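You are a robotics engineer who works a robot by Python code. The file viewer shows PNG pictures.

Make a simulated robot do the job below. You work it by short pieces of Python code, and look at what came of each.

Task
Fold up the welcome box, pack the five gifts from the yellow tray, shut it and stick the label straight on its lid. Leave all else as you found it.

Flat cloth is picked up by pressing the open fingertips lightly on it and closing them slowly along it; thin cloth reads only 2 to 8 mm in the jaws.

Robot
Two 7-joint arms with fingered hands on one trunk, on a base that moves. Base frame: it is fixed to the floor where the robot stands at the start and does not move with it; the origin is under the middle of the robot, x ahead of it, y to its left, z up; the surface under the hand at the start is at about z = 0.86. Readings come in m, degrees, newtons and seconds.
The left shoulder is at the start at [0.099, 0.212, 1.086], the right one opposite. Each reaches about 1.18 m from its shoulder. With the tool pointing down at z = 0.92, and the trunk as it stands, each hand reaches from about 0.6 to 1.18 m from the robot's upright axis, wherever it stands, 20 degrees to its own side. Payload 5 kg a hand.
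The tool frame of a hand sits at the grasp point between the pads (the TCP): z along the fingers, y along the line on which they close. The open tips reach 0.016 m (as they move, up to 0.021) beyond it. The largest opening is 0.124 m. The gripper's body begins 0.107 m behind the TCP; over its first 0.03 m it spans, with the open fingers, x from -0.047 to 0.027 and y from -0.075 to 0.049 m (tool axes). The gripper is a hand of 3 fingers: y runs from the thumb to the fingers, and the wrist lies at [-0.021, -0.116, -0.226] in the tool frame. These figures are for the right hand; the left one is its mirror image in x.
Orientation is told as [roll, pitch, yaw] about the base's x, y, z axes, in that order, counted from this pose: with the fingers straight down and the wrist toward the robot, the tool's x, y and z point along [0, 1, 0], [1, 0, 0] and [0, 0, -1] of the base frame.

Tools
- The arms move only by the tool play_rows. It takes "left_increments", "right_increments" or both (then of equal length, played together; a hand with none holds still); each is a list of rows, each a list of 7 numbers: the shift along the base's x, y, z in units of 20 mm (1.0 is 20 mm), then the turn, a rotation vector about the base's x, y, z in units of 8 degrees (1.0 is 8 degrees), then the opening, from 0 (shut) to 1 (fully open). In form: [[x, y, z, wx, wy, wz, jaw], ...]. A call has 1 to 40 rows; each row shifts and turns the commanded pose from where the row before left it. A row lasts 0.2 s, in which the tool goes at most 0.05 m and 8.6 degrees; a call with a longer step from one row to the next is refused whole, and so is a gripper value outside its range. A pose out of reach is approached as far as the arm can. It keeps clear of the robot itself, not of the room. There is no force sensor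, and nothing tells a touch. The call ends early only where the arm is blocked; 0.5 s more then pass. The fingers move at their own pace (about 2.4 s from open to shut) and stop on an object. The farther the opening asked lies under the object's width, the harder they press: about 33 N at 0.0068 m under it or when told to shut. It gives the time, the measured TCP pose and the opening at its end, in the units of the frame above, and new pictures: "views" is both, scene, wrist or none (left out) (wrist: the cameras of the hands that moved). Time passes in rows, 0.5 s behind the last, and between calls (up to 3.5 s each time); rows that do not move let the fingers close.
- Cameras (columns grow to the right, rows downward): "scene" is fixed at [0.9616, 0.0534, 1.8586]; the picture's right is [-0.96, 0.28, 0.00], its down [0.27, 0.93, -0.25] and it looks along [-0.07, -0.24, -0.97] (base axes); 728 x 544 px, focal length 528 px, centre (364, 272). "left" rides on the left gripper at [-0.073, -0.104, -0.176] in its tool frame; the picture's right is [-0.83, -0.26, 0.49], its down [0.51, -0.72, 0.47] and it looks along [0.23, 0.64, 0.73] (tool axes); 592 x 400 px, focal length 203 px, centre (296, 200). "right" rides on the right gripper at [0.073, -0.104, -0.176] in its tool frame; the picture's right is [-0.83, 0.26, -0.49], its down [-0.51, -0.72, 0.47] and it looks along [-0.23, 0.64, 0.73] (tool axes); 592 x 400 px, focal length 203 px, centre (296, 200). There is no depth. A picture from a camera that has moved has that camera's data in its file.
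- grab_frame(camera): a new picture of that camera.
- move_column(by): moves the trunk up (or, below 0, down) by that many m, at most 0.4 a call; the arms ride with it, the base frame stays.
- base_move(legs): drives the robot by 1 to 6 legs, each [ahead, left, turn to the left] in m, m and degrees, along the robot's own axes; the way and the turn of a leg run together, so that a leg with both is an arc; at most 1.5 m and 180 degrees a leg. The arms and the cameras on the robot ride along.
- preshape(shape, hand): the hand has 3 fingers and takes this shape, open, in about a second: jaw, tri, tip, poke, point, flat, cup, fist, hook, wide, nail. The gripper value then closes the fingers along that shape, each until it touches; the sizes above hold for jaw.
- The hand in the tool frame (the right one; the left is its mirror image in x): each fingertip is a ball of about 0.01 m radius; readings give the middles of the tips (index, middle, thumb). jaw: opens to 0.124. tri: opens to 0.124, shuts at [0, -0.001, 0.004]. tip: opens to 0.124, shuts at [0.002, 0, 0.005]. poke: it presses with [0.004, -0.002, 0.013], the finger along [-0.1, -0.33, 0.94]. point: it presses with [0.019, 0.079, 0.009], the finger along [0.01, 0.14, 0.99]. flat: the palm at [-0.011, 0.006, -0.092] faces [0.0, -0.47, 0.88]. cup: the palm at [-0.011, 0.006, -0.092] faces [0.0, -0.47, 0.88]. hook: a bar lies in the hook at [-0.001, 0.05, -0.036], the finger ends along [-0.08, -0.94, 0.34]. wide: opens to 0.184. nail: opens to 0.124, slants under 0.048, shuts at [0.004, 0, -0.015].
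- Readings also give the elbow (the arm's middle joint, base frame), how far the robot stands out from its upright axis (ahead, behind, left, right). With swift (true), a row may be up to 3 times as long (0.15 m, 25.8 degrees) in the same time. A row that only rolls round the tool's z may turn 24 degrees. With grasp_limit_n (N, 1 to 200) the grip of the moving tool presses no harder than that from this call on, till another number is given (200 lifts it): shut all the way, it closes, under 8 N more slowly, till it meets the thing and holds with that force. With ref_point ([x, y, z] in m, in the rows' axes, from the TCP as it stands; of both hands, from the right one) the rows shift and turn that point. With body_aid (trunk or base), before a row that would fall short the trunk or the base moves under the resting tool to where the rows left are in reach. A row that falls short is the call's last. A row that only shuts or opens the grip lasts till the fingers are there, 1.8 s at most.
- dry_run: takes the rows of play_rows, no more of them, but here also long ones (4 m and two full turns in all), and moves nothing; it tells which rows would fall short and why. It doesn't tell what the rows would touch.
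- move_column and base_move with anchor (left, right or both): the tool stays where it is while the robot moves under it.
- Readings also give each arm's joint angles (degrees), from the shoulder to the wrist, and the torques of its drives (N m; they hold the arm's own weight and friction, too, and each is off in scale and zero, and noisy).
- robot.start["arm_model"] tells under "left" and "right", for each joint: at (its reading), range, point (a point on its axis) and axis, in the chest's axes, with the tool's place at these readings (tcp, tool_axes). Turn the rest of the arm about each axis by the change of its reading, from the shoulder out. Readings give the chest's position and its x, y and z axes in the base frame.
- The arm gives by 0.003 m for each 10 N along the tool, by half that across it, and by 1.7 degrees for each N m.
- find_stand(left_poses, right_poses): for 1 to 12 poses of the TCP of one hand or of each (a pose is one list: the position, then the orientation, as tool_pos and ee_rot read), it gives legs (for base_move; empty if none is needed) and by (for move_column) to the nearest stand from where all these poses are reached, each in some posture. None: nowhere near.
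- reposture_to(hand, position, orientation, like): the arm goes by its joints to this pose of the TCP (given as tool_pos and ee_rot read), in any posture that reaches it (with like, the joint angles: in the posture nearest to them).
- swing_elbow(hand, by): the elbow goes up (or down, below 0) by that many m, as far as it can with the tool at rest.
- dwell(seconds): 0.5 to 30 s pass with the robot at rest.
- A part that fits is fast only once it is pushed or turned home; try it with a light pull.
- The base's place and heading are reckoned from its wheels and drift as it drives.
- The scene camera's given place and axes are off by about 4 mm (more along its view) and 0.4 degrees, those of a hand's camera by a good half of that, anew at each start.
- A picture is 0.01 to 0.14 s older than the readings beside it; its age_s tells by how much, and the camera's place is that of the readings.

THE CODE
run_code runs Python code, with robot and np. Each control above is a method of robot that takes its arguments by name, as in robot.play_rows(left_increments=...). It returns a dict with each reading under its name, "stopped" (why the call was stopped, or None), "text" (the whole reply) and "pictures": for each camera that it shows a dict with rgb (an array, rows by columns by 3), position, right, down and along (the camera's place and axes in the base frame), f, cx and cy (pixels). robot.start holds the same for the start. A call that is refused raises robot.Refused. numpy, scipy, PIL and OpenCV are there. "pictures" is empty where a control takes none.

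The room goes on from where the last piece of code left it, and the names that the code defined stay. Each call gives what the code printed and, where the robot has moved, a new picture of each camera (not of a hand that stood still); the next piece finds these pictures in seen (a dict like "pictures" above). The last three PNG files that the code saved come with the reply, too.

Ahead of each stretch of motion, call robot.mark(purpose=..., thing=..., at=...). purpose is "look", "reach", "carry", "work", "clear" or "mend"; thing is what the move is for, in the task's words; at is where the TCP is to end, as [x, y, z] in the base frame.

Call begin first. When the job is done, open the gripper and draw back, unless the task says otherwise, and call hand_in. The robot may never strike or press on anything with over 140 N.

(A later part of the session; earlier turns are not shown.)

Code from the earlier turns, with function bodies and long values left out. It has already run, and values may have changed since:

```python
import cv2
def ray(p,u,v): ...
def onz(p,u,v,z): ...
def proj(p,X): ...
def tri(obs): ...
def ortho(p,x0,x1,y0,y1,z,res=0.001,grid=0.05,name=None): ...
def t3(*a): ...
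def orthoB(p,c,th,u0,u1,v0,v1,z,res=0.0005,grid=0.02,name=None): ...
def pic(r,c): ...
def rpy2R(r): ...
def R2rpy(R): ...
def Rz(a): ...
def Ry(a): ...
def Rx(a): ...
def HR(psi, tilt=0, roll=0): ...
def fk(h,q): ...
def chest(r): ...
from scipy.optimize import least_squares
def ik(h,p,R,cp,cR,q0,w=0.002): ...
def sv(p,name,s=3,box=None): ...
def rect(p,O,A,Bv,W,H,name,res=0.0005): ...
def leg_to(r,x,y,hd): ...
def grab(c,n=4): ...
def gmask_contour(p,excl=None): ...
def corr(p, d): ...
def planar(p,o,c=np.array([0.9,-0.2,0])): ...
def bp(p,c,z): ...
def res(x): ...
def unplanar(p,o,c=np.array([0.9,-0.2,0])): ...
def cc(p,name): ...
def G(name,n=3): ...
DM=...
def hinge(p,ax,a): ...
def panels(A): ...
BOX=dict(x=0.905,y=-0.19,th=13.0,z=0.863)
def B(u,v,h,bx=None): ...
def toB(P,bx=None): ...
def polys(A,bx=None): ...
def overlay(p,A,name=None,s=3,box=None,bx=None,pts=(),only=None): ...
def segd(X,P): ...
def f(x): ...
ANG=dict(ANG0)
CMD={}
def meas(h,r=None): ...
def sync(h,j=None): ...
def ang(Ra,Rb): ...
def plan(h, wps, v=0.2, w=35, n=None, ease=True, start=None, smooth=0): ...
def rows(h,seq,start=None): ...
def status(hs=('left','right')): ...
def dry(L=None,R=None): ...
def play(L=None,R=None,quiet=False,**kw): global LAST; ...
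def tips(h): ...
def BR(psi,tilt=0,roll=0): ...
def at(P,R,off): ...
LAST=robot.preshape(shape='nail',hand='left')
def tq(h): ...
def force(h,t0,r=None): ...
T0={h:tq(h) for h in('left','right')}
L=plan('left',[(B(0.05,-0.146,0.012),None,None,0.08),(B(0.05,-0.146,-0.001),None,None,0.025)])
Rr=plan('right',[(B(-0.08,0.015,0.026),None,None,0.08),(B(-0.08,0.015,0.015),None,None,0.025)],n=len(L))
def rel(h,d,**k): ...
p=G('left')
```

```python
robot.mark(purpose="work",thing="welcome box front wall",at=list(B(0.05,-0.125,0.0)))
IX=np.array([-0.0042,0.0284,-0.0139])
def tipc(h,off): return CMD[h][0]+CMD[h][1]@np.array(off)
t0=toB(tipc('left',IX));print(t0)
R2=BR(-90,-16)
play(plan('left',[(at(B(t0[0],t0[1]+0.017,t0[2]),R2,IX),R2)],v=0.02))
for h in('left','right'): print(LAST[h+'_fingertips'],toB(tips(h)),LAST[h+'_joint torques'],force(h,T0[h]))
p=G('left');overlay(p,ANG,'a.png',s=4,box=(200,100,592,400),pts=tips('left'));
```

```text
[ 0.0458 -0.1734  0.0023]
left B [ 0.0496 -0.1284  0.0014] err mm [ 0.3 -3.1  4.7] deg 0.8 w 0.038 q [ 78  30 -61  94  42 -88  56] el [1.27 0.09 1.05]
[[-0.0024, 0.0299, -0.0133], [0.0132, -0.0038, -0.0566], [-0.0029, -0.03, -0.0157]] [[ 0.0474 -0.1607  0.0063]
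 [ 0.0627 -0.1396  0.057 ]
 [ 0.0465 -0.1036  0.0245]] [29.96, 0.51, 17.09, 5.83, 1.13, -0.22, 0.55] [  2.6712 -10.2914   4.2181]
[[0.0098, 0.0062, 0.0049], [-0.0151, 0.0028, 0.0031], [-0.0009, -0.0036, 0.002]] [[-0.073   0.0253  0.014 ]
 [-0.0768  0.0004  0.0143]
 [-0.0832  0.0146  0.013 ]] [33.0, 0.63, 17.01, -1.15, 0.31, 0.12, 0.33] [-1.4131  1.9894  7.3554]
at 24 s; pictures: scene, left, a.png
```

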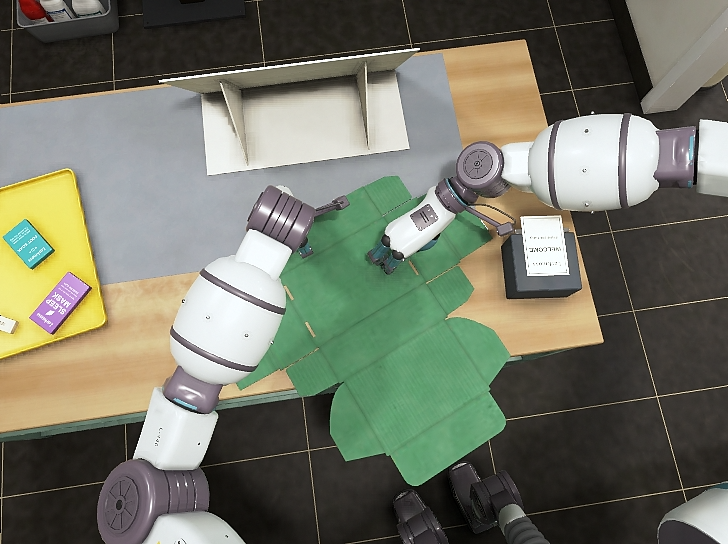

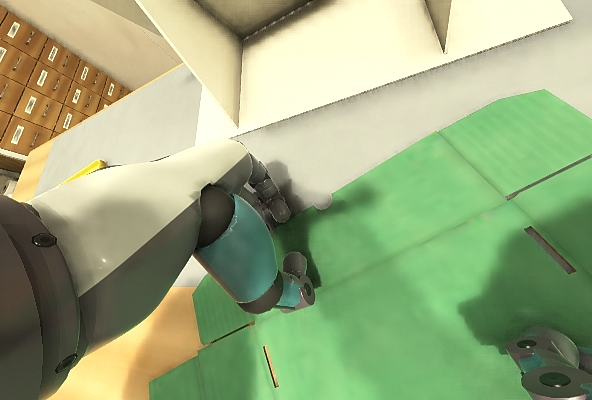

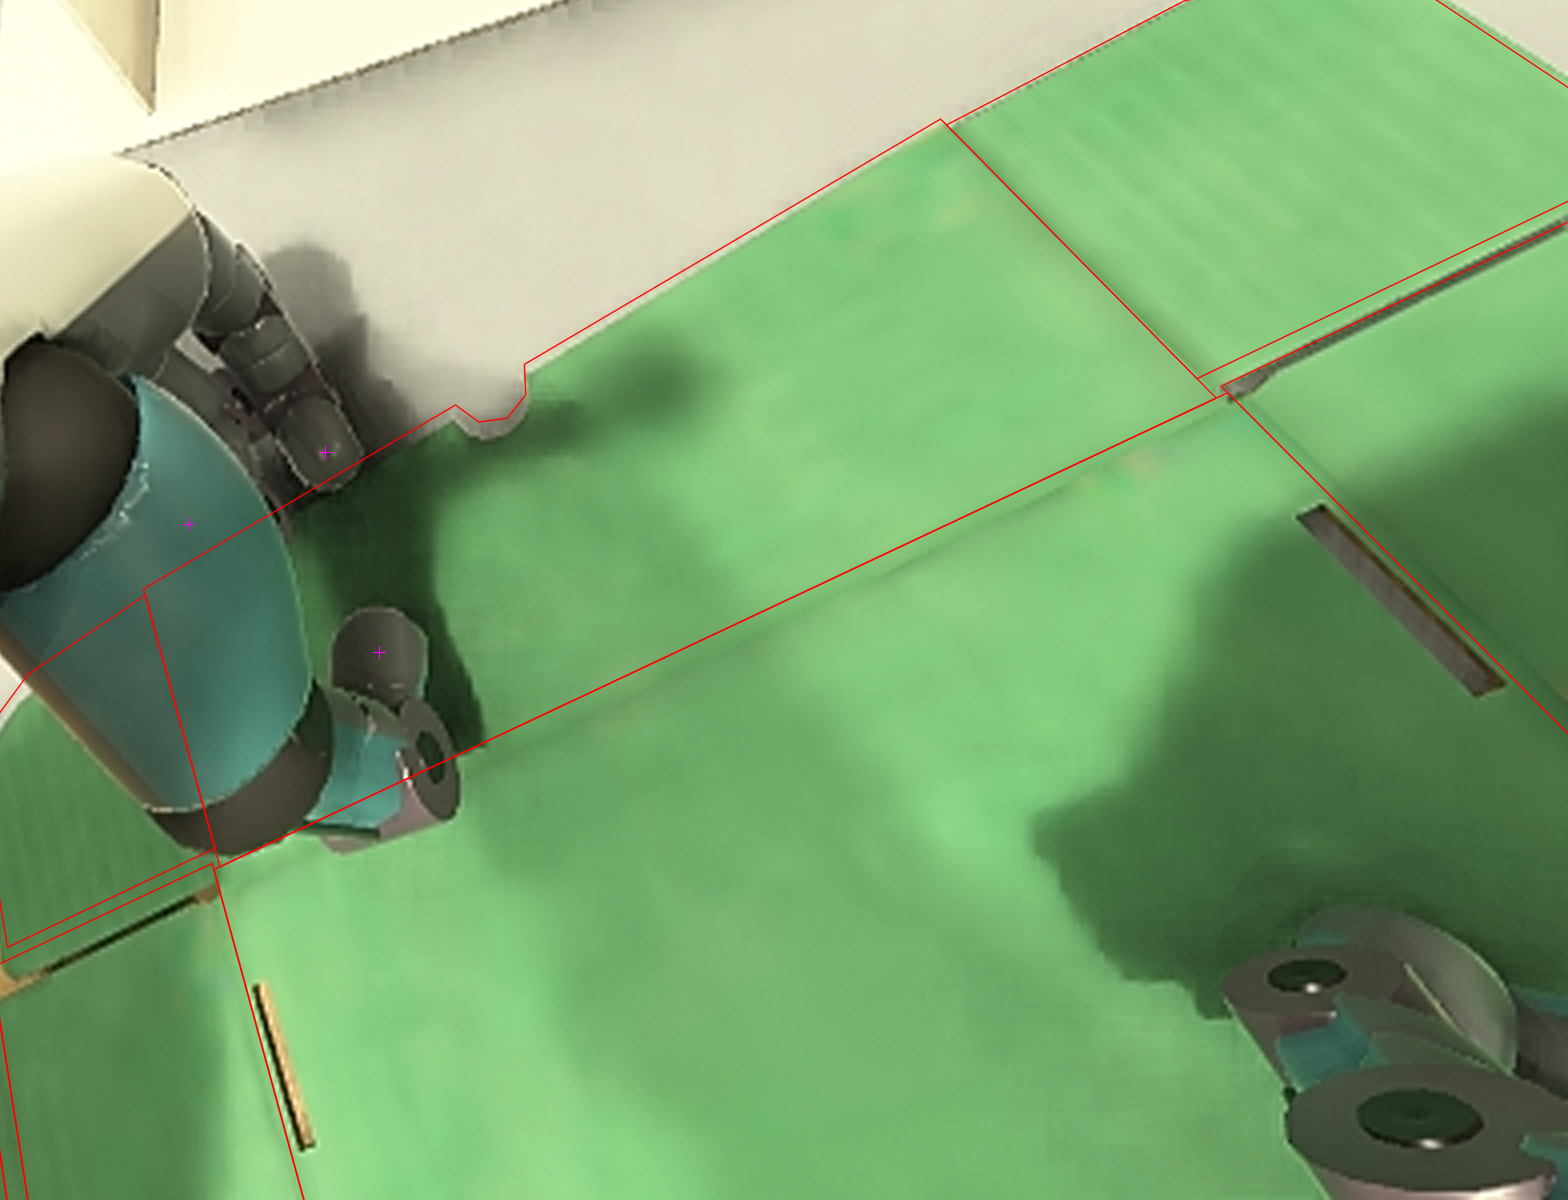

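```python
def edgefit(ps,A,keys,boxfree=(),only=None,bx=None,skip=None,verbose=True):
    # fit fold angles / box pose to green-vs-other edges
    bx0=dict(bx or BOX);cs=[]
    for p in ps:
        im=cv2.resize(p['rgb'],None,fx=3,fy=3,interpolation=cv2.INTER_CUBIC).astype(float)
        m=((im[...,1]-im[...,0]>0.16*im[...,1])&(im[...,1]-im[...,2]>0.1*im[...,1])&(im[...,1]>45)).astype(np.uint8)
        c,_=cv2.findContours(m,cv2.RETR_LIST,cv2.CHAIN_APPROX_NONE)
        c=np.vstack([k[:,0,:] for k in c if len(k)>150]).astype(float)[::5];c=(c+.5)/3
        H,W=p['rgb'].shape[:2];cs.append(c[(c[:,0]>2)&(c[:,0]<W-2)&(c[:,1]>2)&(c[:,1]<H-2)])
    def un(x):
        A2=dict(A);b=dict(bx0)
        for k,v in zip(keys,x):A2[k]=v
        for k,v in zip(boxfree,x[len(keys):]):b[k]=v/(1 if k=='th' else 1000)
        return A2,b
    def f(x):
        A2,b=un(x);o=[]
        PP=polys(A2,b)
        for p,c in zip(ps,cs):
            o.append(np.min([segd(c,proj(p,P)) for k,P in PP.items() if ((P-p['position'])@p['along']).min()>0.02],0))
        return np.concatenate(o)
    x=np.array([A[k] for k in keys]+[bx0[k]*(1 if k=='th' else 1000) for k in boxfree],float)
    for fs in(3,1,0.5):
        s=least_squares(f,x,loss='cauchy',f_scale=fs,max_nfev=25);x=s.x
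    A2,b=un(x)
    if verbose: print({k:round(float(A2[k]),1) for k in keys},{k:round(float(b[k]),4) for k in b},'med',np.median(s.fun).round(2))
    return A2,b
_,b=edgefit([G('scene')],ANG,[],('x','y','th'))
print('tip in new frame',toB(tips('left'),b)[0])
t0=toB(tipc('left',IX),b);BOX.update(b);print(t0)
def arcF(a,rad,off):  # point at radius rad along the front wall raised by a, off = toward its inner face
    a=np.radians(a);return (-DM['b']-rad*np.cos(a)+off*np.sin(a),rad*np.sin(a)+off*np.cos(a))
rad=-t0[1]-DM['b']-0.001
wps=[]
for a,tl in((0,-17),(6,-20),(12,-23),(18,-26)):
    v,h=arcF(a,rad,0.0045);Rr_=BR(-90,tl);wps.append((at(B(t0[0],v,h),Rr_,IX),Rr_))
play(None,rel('right',[0,0,-0.0025],n=1),quiet=True)
play(plan('left',wps,v=0.025))
for h in('left','right'): print(LAST[h+'_fingertips'],toB(tips(h)),LAST[h+'_joint torques'],force(h,T0[h]))
p=G('left');overlay(p,ANG,'a.png',s=4,box=(200,100,592,400),pts=tips('left'));
```

```text
{} {'x': 0.9019, 'y': -0.1809, 'th': 14.7651, 'z': 0.863} med 8.05
tip in new frame [ 0.0423 -0.1671  0.0063]
[ 0.0408 -0.1627  0.0023]
left B [ 0.0423 -0.1244  0.0291] err mm [-2.6 -0.5 -0.8] deg 0.3 w 0.0369 q [ 81  28 -58  88  51 -96  54] el [1.25 0.07 1.07]
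[[-0.0037, 0.0274, -0.0145], [0.0132, -0.0038, -0.0566], [-0.0029, -0.03, -0.0157]] [[ 0.0387 -0.1554  0.0302]
 [ 0.0554 -0.1457  0.0817]
 [ 0.0393 -0.1043  0.0563]] [39.47, -0.16, 20.09, 5.27, -0.08, 0.77, 0.46] [ 2.5314 -1.9949 -2.1564]
[[0.0098, 0.0062, 0.0049], [-0.0151, 0.0028, 0.0031], [-0.0006, -0.0033, 0.0007]] [[-0.0734  0.024   0.0139]
 [-0.0779 -0.0008  0.0142]
 [-0.0841  0.0139  0.0142]] [32.03, 0.66, 15.57, -1.51, -0.13, 0.48, 0.16] [-1.467   2.4105  9.8375]
at 28 s; pictures: scene, left, a.png
```

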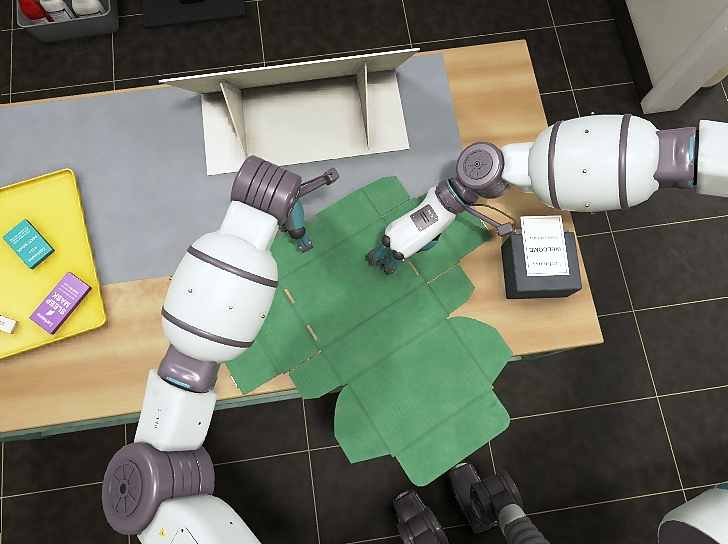

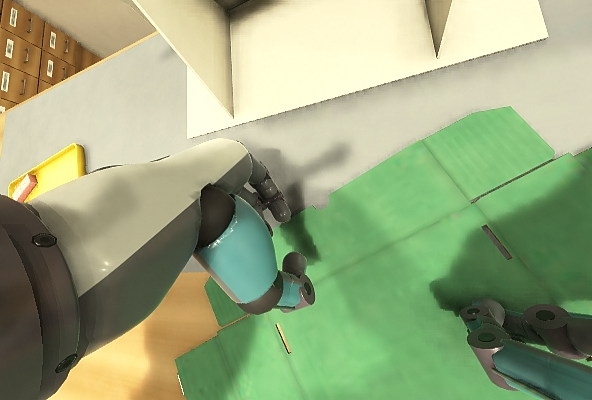

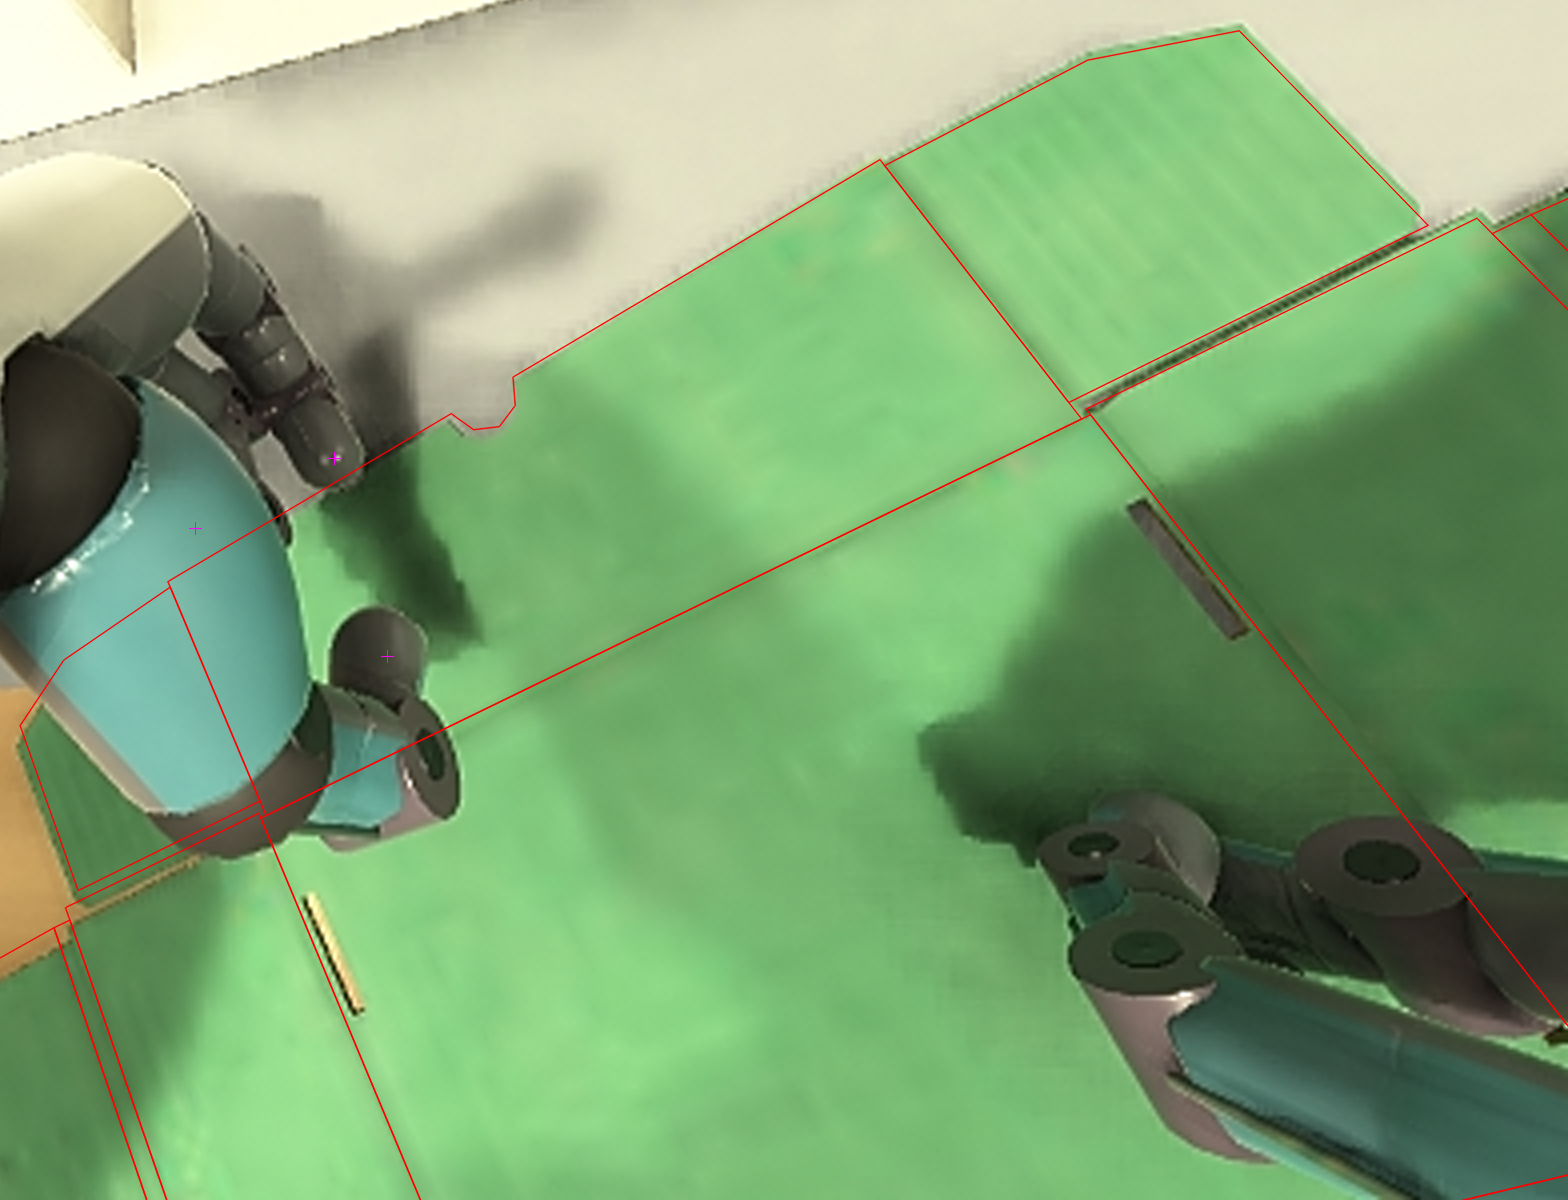

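```python
def gcont(p,step=5):
    im=cv2.resize(p['rgb'],None,fx=3,fy=3,interpolation=cv2.INTER_CUBIC).astype(float)
    im=cv2.GaussianBlur(im,(0,0),1.5)
    g=im[...,1]
    m=((g-im[...,0]>0.17*g)&(g-im[...,2]>0.14*g)&(g>55)).astype(np.uint8)
    m=cv2.morphologyEx(m,cv2.MORPH_OPEN,np.ones((5,5),np.uint8))
    c,_=cv2.findContours(m,cv2.RETR_LIST,cv2.CHAIN_APPROX_NONE)
    c=np.vstack([k[:,0,:] for k in c if cv2.contourArea(k)>2500]).astype(float)[::step];c=(c+.5)/3
    H,W=p['rgb'].shape[:2];return c[(c[:,0]>2)&(c[:,0]<W-2)&(c[:,1]>2)&(c[:,1]<H-2)],m
def edgefit(ps,A,keys,boxfree=(),bx=None,verbose=True,fss=(3,1,0.5)):
    bx0=dict(bx or BOX);cs=[gcont(p)[0] for p in ps]
    def un(x):
        A2=dict(A);b=dict(bx0)
        for k,v in zip(keys,x):A2[k]=float(v)
        for k,v in zip(boxfree,x[len(keys):]):b[k]=float(v/(1 if k=='th' else 1000))
        return A2,b
    def f(x):
        A2,b=un(x);o=[];PP=polys(A2,b)
        for p,c in zip(ps,cs):
            o.append(np.min([segd(c,proj(p,P)) for k,P in PP.items() if ((P-p['position'])@p['along']).min()>0.02],0))
        return np.concatenate(o)
    x=np.array([A[k] for k in keys]+[bx0[k]*(1 if k=='th' else 1000) for k in boxfree],float)
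    for fs in fss:
        x0=x.copy()
        s=least_squares(lambda d:f(x0+d),np.zeros_like(x)+1e-3,loss='arctan',f_scale=fs,max_nfev=30,x_scale=1.0,jac=lambda d:np.stack([(f(x0+d+e*0.05)-f(x0+d-e*0.05))/0.1 for e in np.eye(len(x))],1),method='dogbox');x=x0+s.x
    A2,b=un(x)
    if verbose: print({k:round(float(A2[k]),1) for k in keys},{k:round(float(b[k]),4) for k in b},'inl',(s.fun<1).mean().round(2))
    return A2,b
ps=[G('scene'),G('left'),G('right')]
_,b=edgefit(ps[:1],ANG,[],('x','y','th'))
A_,b2=edgefit(ps[1:2],dict(ANG,F=3),['F'],bx=b)
A_,b2=edgefit(ps,dict(ANG,F=3),['F'],('x','y','th'),bx=b)
overlay(ps[0],A_,'a.png',s=4,box=(190,160,520,500),bx=b2);overlay(ps[1],A_,'b.png',s=4,box=(200,90,592,400),bx=b2);overlay(ps[2],A_,'c.png',s=3,bx=b2);
```

```text
{} {'x': 0.9016, 'y': -0.1791, 'th': 15.7977, 'z': 0.863} inl 0.46
{'F': 0.9} {'x': 0.9016, 'y': -0.1791, 'th': 15.7977, 'z': 0.863} inl 0.23
{'F': 1.2} {'x': 0.8961, 'y': -0.1781, 'th': 15.4415, 'z': 0.863} inl 0.3
at 28 s; pictures: a.png, b.png, c.png
```

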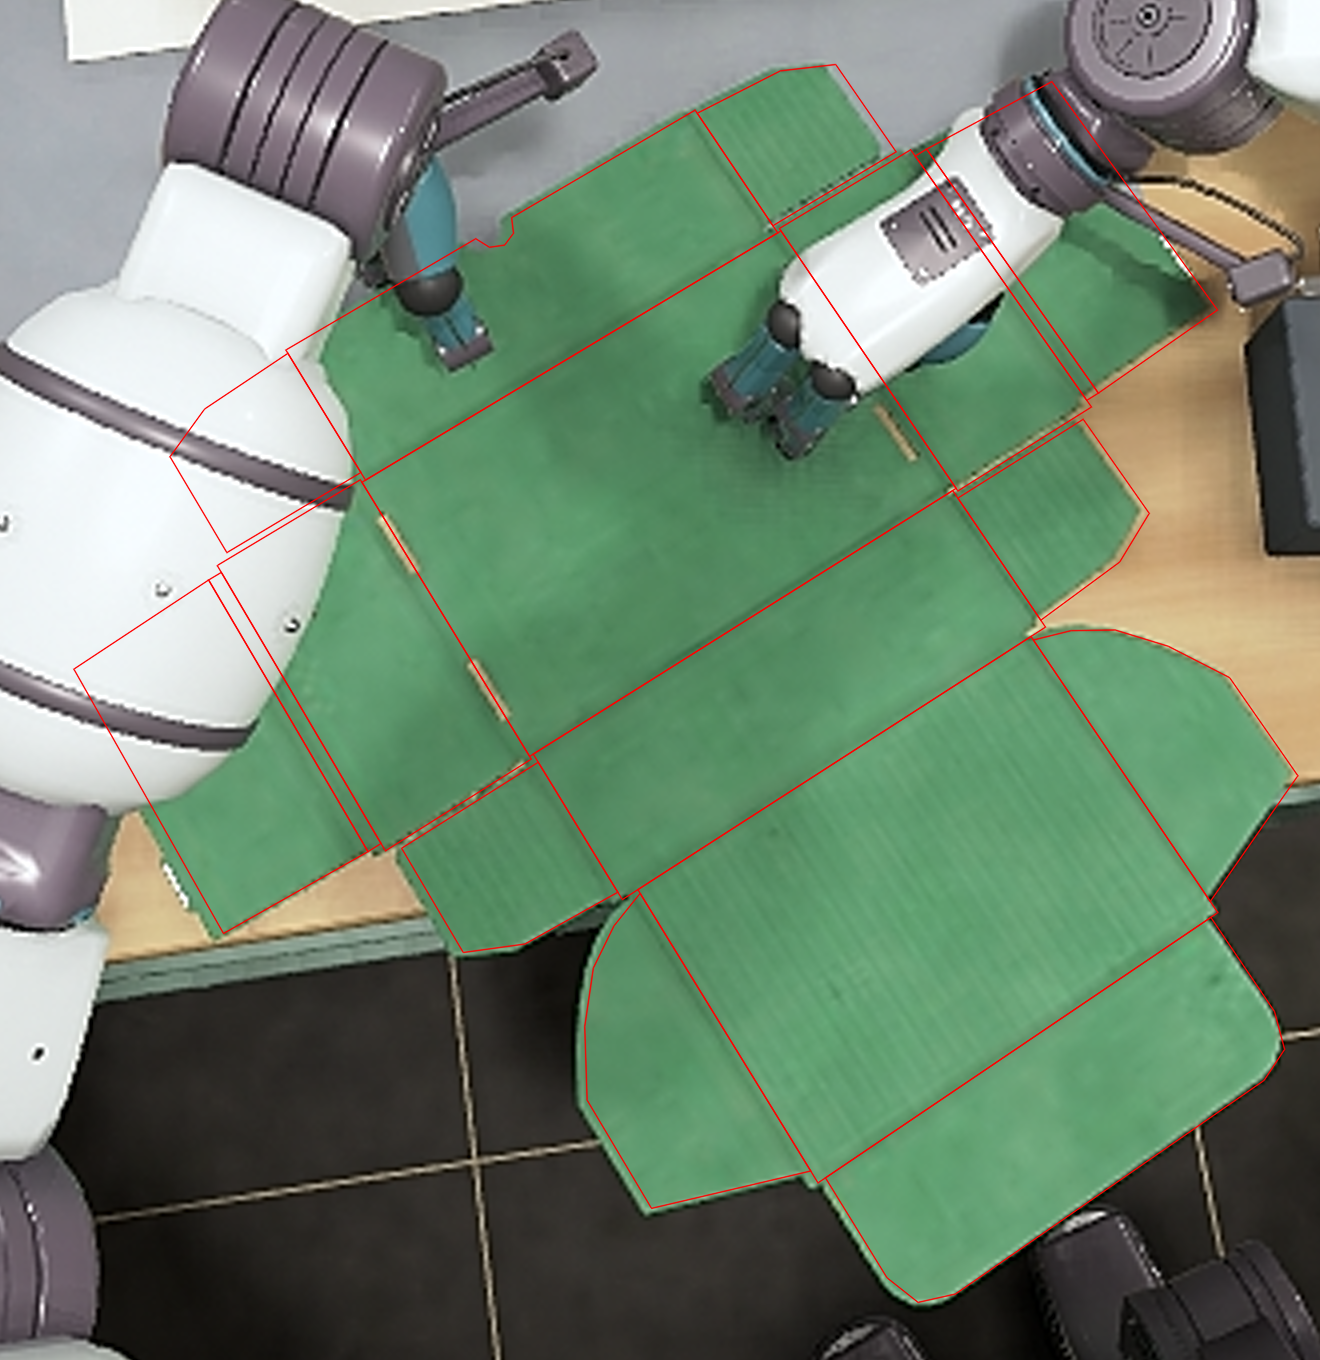

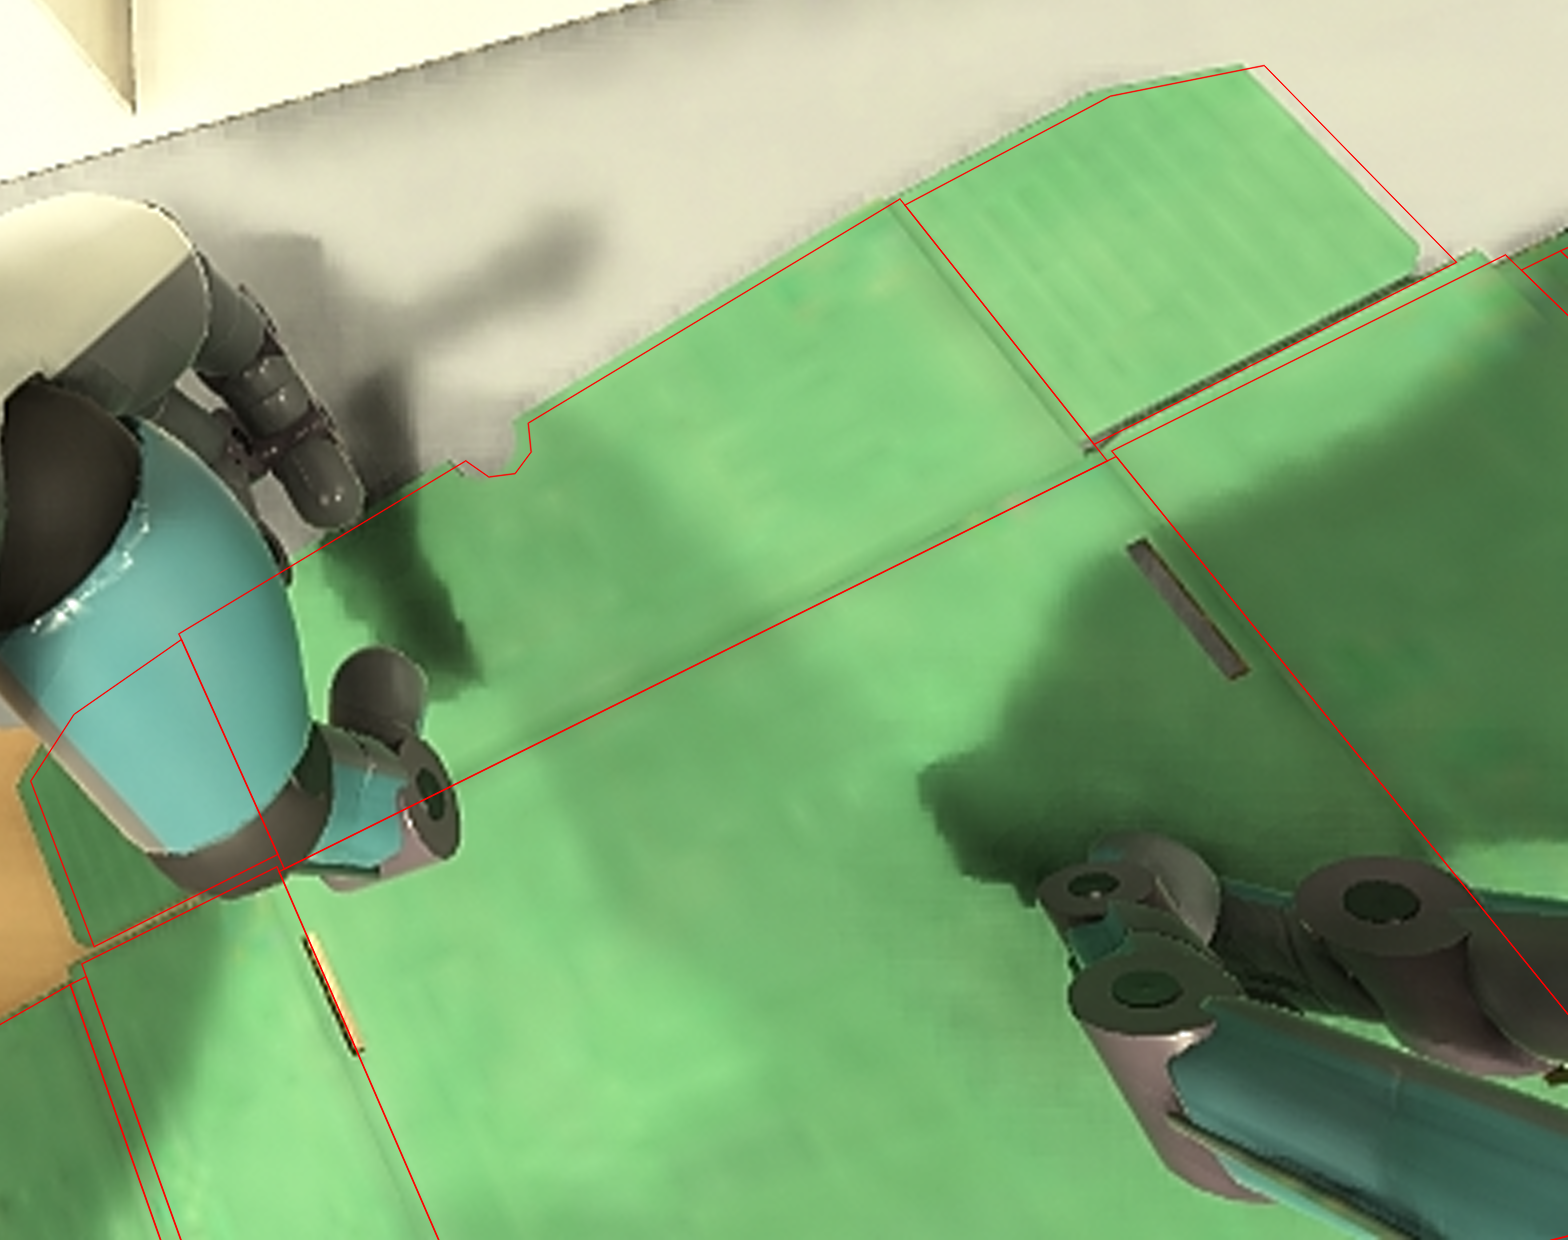

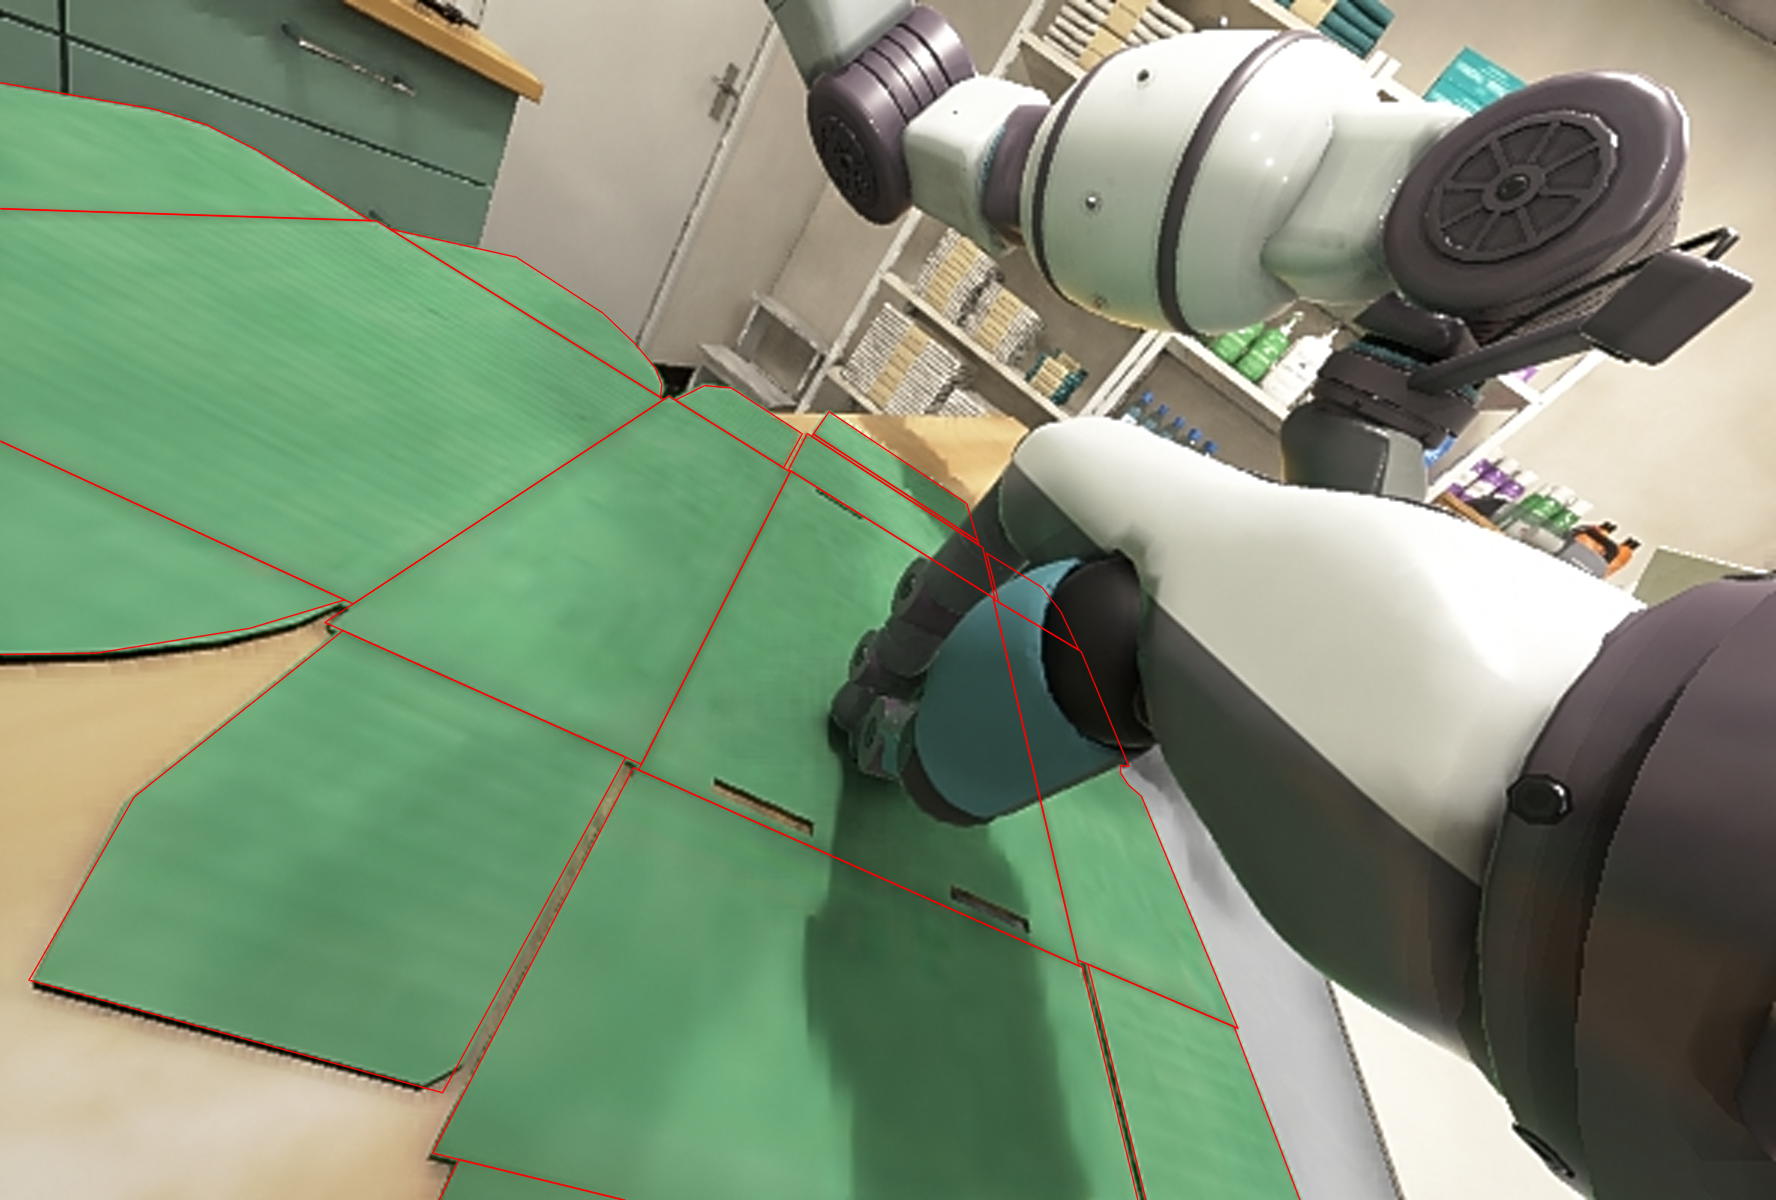

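```python
for pp in (ps[2:],ps[1:2]):
    A_,b3=edgefit(pp,dict(ANG,F=1.5),['F','K'],('x','y','th','z'),bx=b2 if pp[0] is ps[2] else b,fss=(3,1.5,0.7))
print(LAST['right_tool_pos'],ps[2]['position'],toB(ps[2]['position']))
sv(ps[2],'a.png',7,(330,240,480,400))
```

```text
{'F': 2.0, 'K': 0.5} {'x': 0.8965, 'y': -0.1773, 'th': 15.6679, 'z': 0.8621} inl 0.58
{'F': 0.8, 'K': 0.0} {'x': 0.8997, 'y': -0.1791, 'th': 15.8432, 'z': 0.8647} inl 0.32
[0.8196, -0.1877, 0.8791] [ 0.645  -0.1559  1.0033] [-0.242   0.0896  0.1403]
at 28 s; pictures: a.png
```

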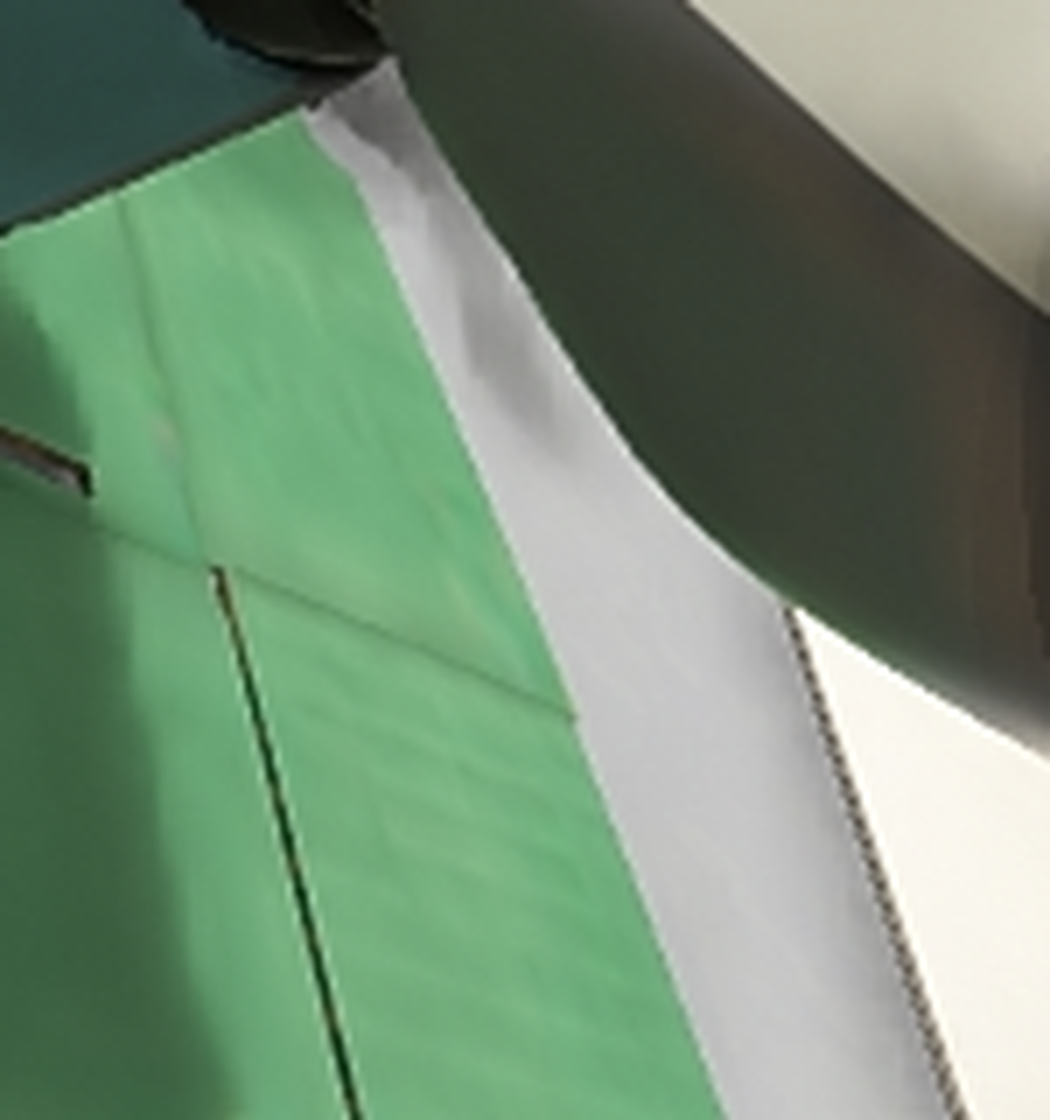

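```python
BOX.update(x=0.900,y=-0.179,th=15.8)
robot.mark(purpose="work",thing="welcome box front wall",at=list(B(0.04,-0.125,0.0)))
R2=BR(-90,-7)
play(plan('left',[(at(B(0.036,-0.176,0.016),R2,IX),R2,None,0.05),(at(B(0.036,-0.175,0.0035),R2,IX),R2,None,0.025),(at(B(0.036,-0.159,0.0035),R2,IX),R2,None,0.015)]))
for h in('left','right'): print(LAST[h+'_fingertips'],toB(tips(h)),LAST[h+'_joint torques'],force(h,T0[h]))
p=G('left');overlay(p,ANG,'a.png',s=4,box=(200,100,592,400),pts=tips('left'));
pr=G('right');edgefit([pr],dict(ANG,F=2),['F'],('x','y','th'),bx=dict(x=.8965,y=-.1773,th=15.67,z=.8621));
```

```text
left B [ 0.0392 -0.1319 -0.0038] err mm [-0.2 -3.   3. ] deg 0.5 w 0.0381 q [ 75  32 -62 100  32 -86  63] el [1.28 0.11 1.04]
[[-0.0041, 0.0301, -0.0143], [0.0132, -0.0038, -0.0566], [-0.0029, -0.03, -0.0157]] [[ 0.0351 -0.1635  0.007 ]
 [ 0.0525 -0.1346  0.0528]
 [ 0.0363 -0.1039  0.0152]] [29.33, 4.05, 16.65, 4.41, 0.82, -0.26, 0.43] [ -1.2036 -10.7556   5.0592]
[[0.0098, 0.0062, 0.0049], [-0.0151, 0.0028, 0.0031], [-0.0013, -0.0019, 0.0005]] [[-0.072   0.0229  0.0137]
 [-0.0768 -0.0018  0.014 ]
 [-0.0816  0.0122  0.0147]] [31.27, 0.85, 15.33, -1.68, -0.15, 0.49, 0.13] [-1.9979  2.5967 11.0592]
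{'F': 2.0} {'x': 0.8966, 'y': -0.1772, 'th': 15.6606, 'z': 0.8621} inl 0.52
at 31 s; pictures: scene, left, a.png
```

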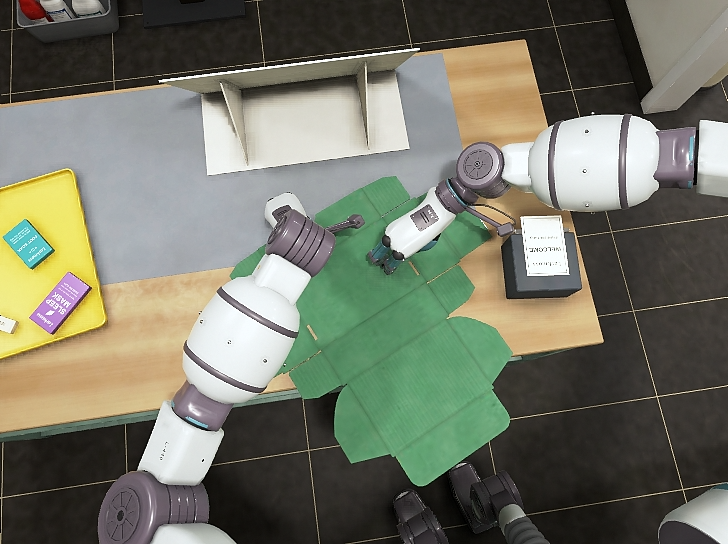

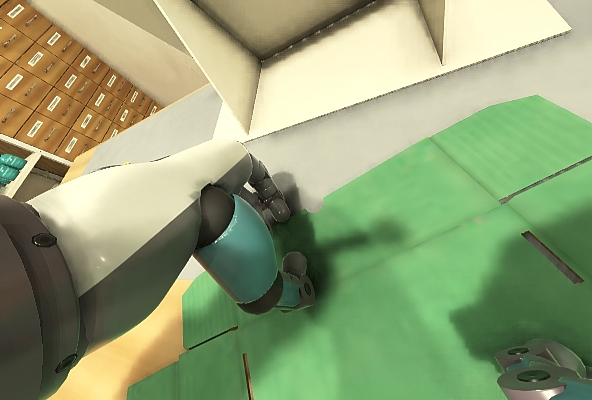

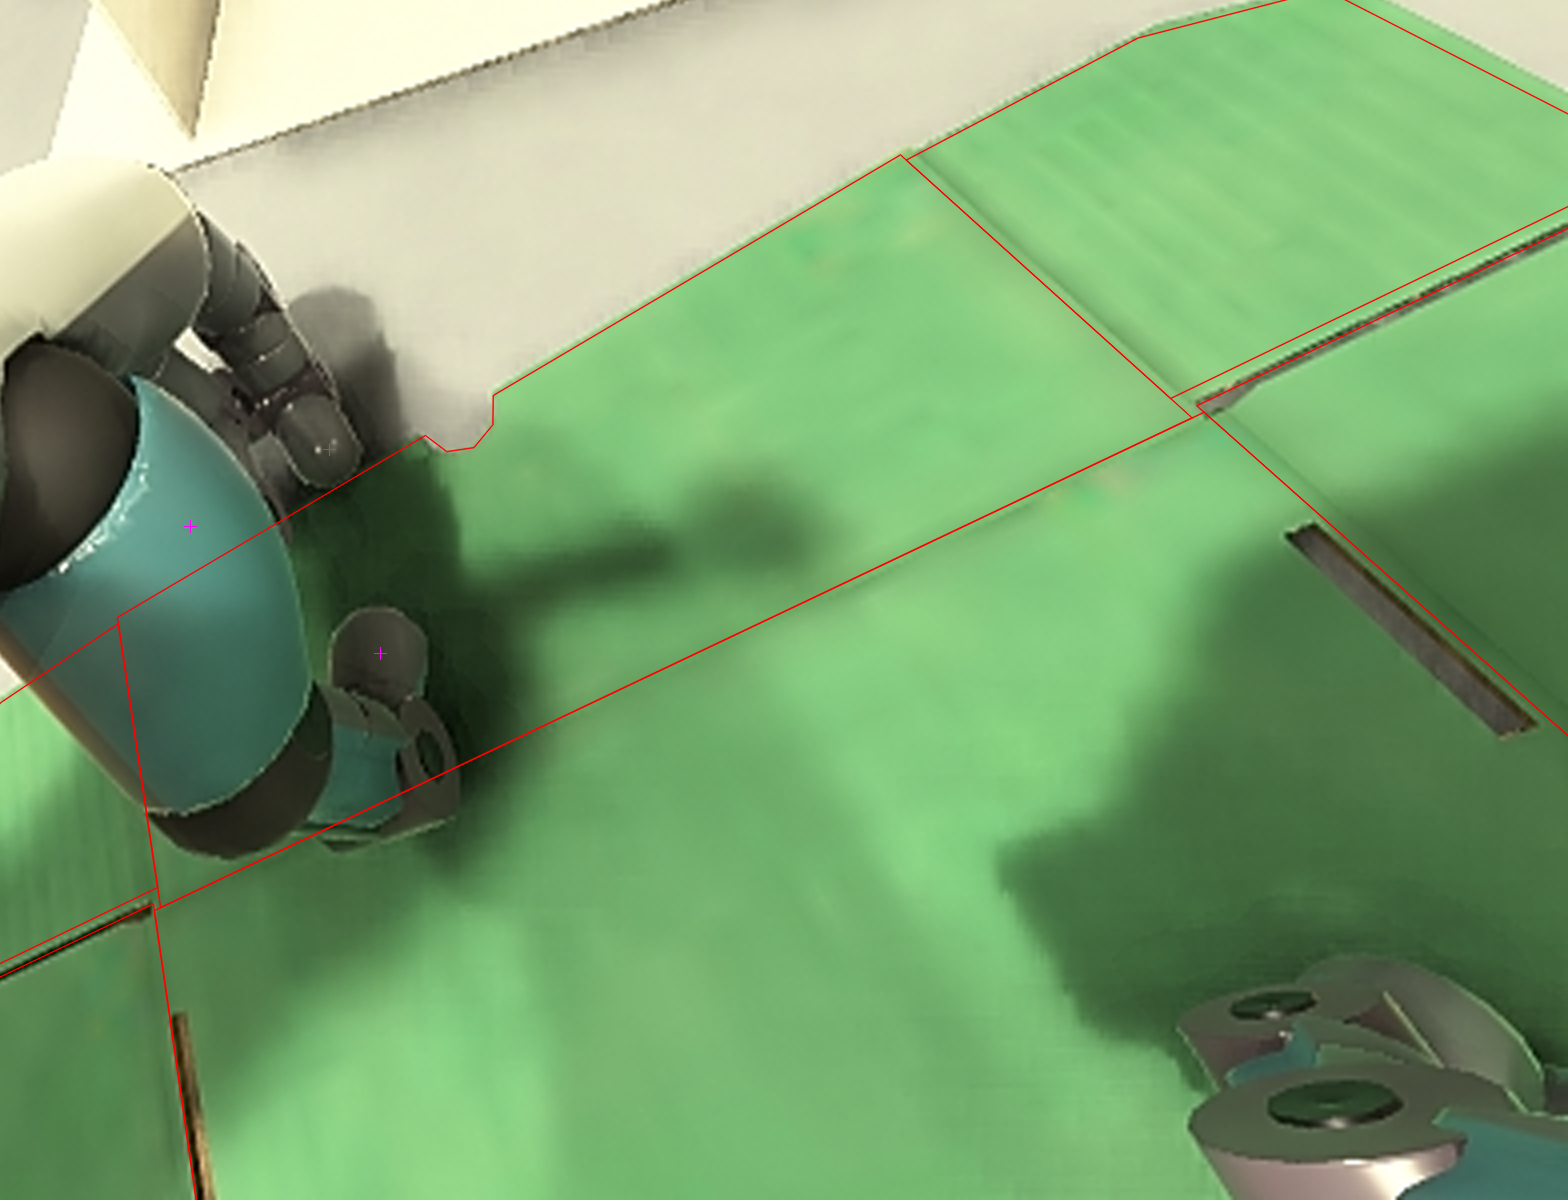

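```python
play(plan('left',[(at(B(0.036,-0.154,0.0045),R2,IX),R2,None,0.015)]))
for h in('left','right'): print(LAST[h+'_fingertips'],toB(tips(h)),LAST[h+'_joint torques'],force(h,T0[h]))
p=G('left');overlay(p,ANG,'a.png',s=8,box=(230,160,380,300),pts=tips('left'));
pr=G('right');edgefit([pr],dict(ANG,F=2),['F'],('x','y','th'),bx=dict(x=.8965,y=-.1773,th=15.67,z=.8621));
```

```text
left B [ 0.0398 -0.1287 -0.0031] err mm [ 0.8 -4.5  2.7] deg 0.5 w 0.0391 q [ 75  32 -62 100  32 -86  64] el [1.28 0.11 1.04]
[[-0.0032, 0.0311, -0.014], [0.0132, -0.0038, -0.0566], [-0.0029, -0.03, -0.0157]] [[ 0.0366 -0.1612  0.0073]
 [ 0.0531 -0.1313  0.0535]
 [ 0.0368 -0.1007  0.0159]] [29.1, -0.44, 16.75, 5.6, 1.33, 0.06, 0.28] [ 3.7692 -9.1132  5.6777]
[[0.0098, 0.0062, 0.0049], [-0.0151, 0.0028, 0.0031], [-0.0013, -0.0019, 0.0005]] [[-0.0718  0.0231  0.0137]
 [-0.0767 -0.0016  0.0141]
 [-0.0814  0.0124  0.0147]] [32.3, 1.04, 15.69, -1.78, -0.08, 0.64, 0.14] [-2.2842  3.0802 10.1613]
{'F': 1.4} {'x': 0.896, 'y': -0.1745, 'th': 16.674, 'z': 0.8621} inl 0.57
at 32 s; pictures: scene, left, a.png
```

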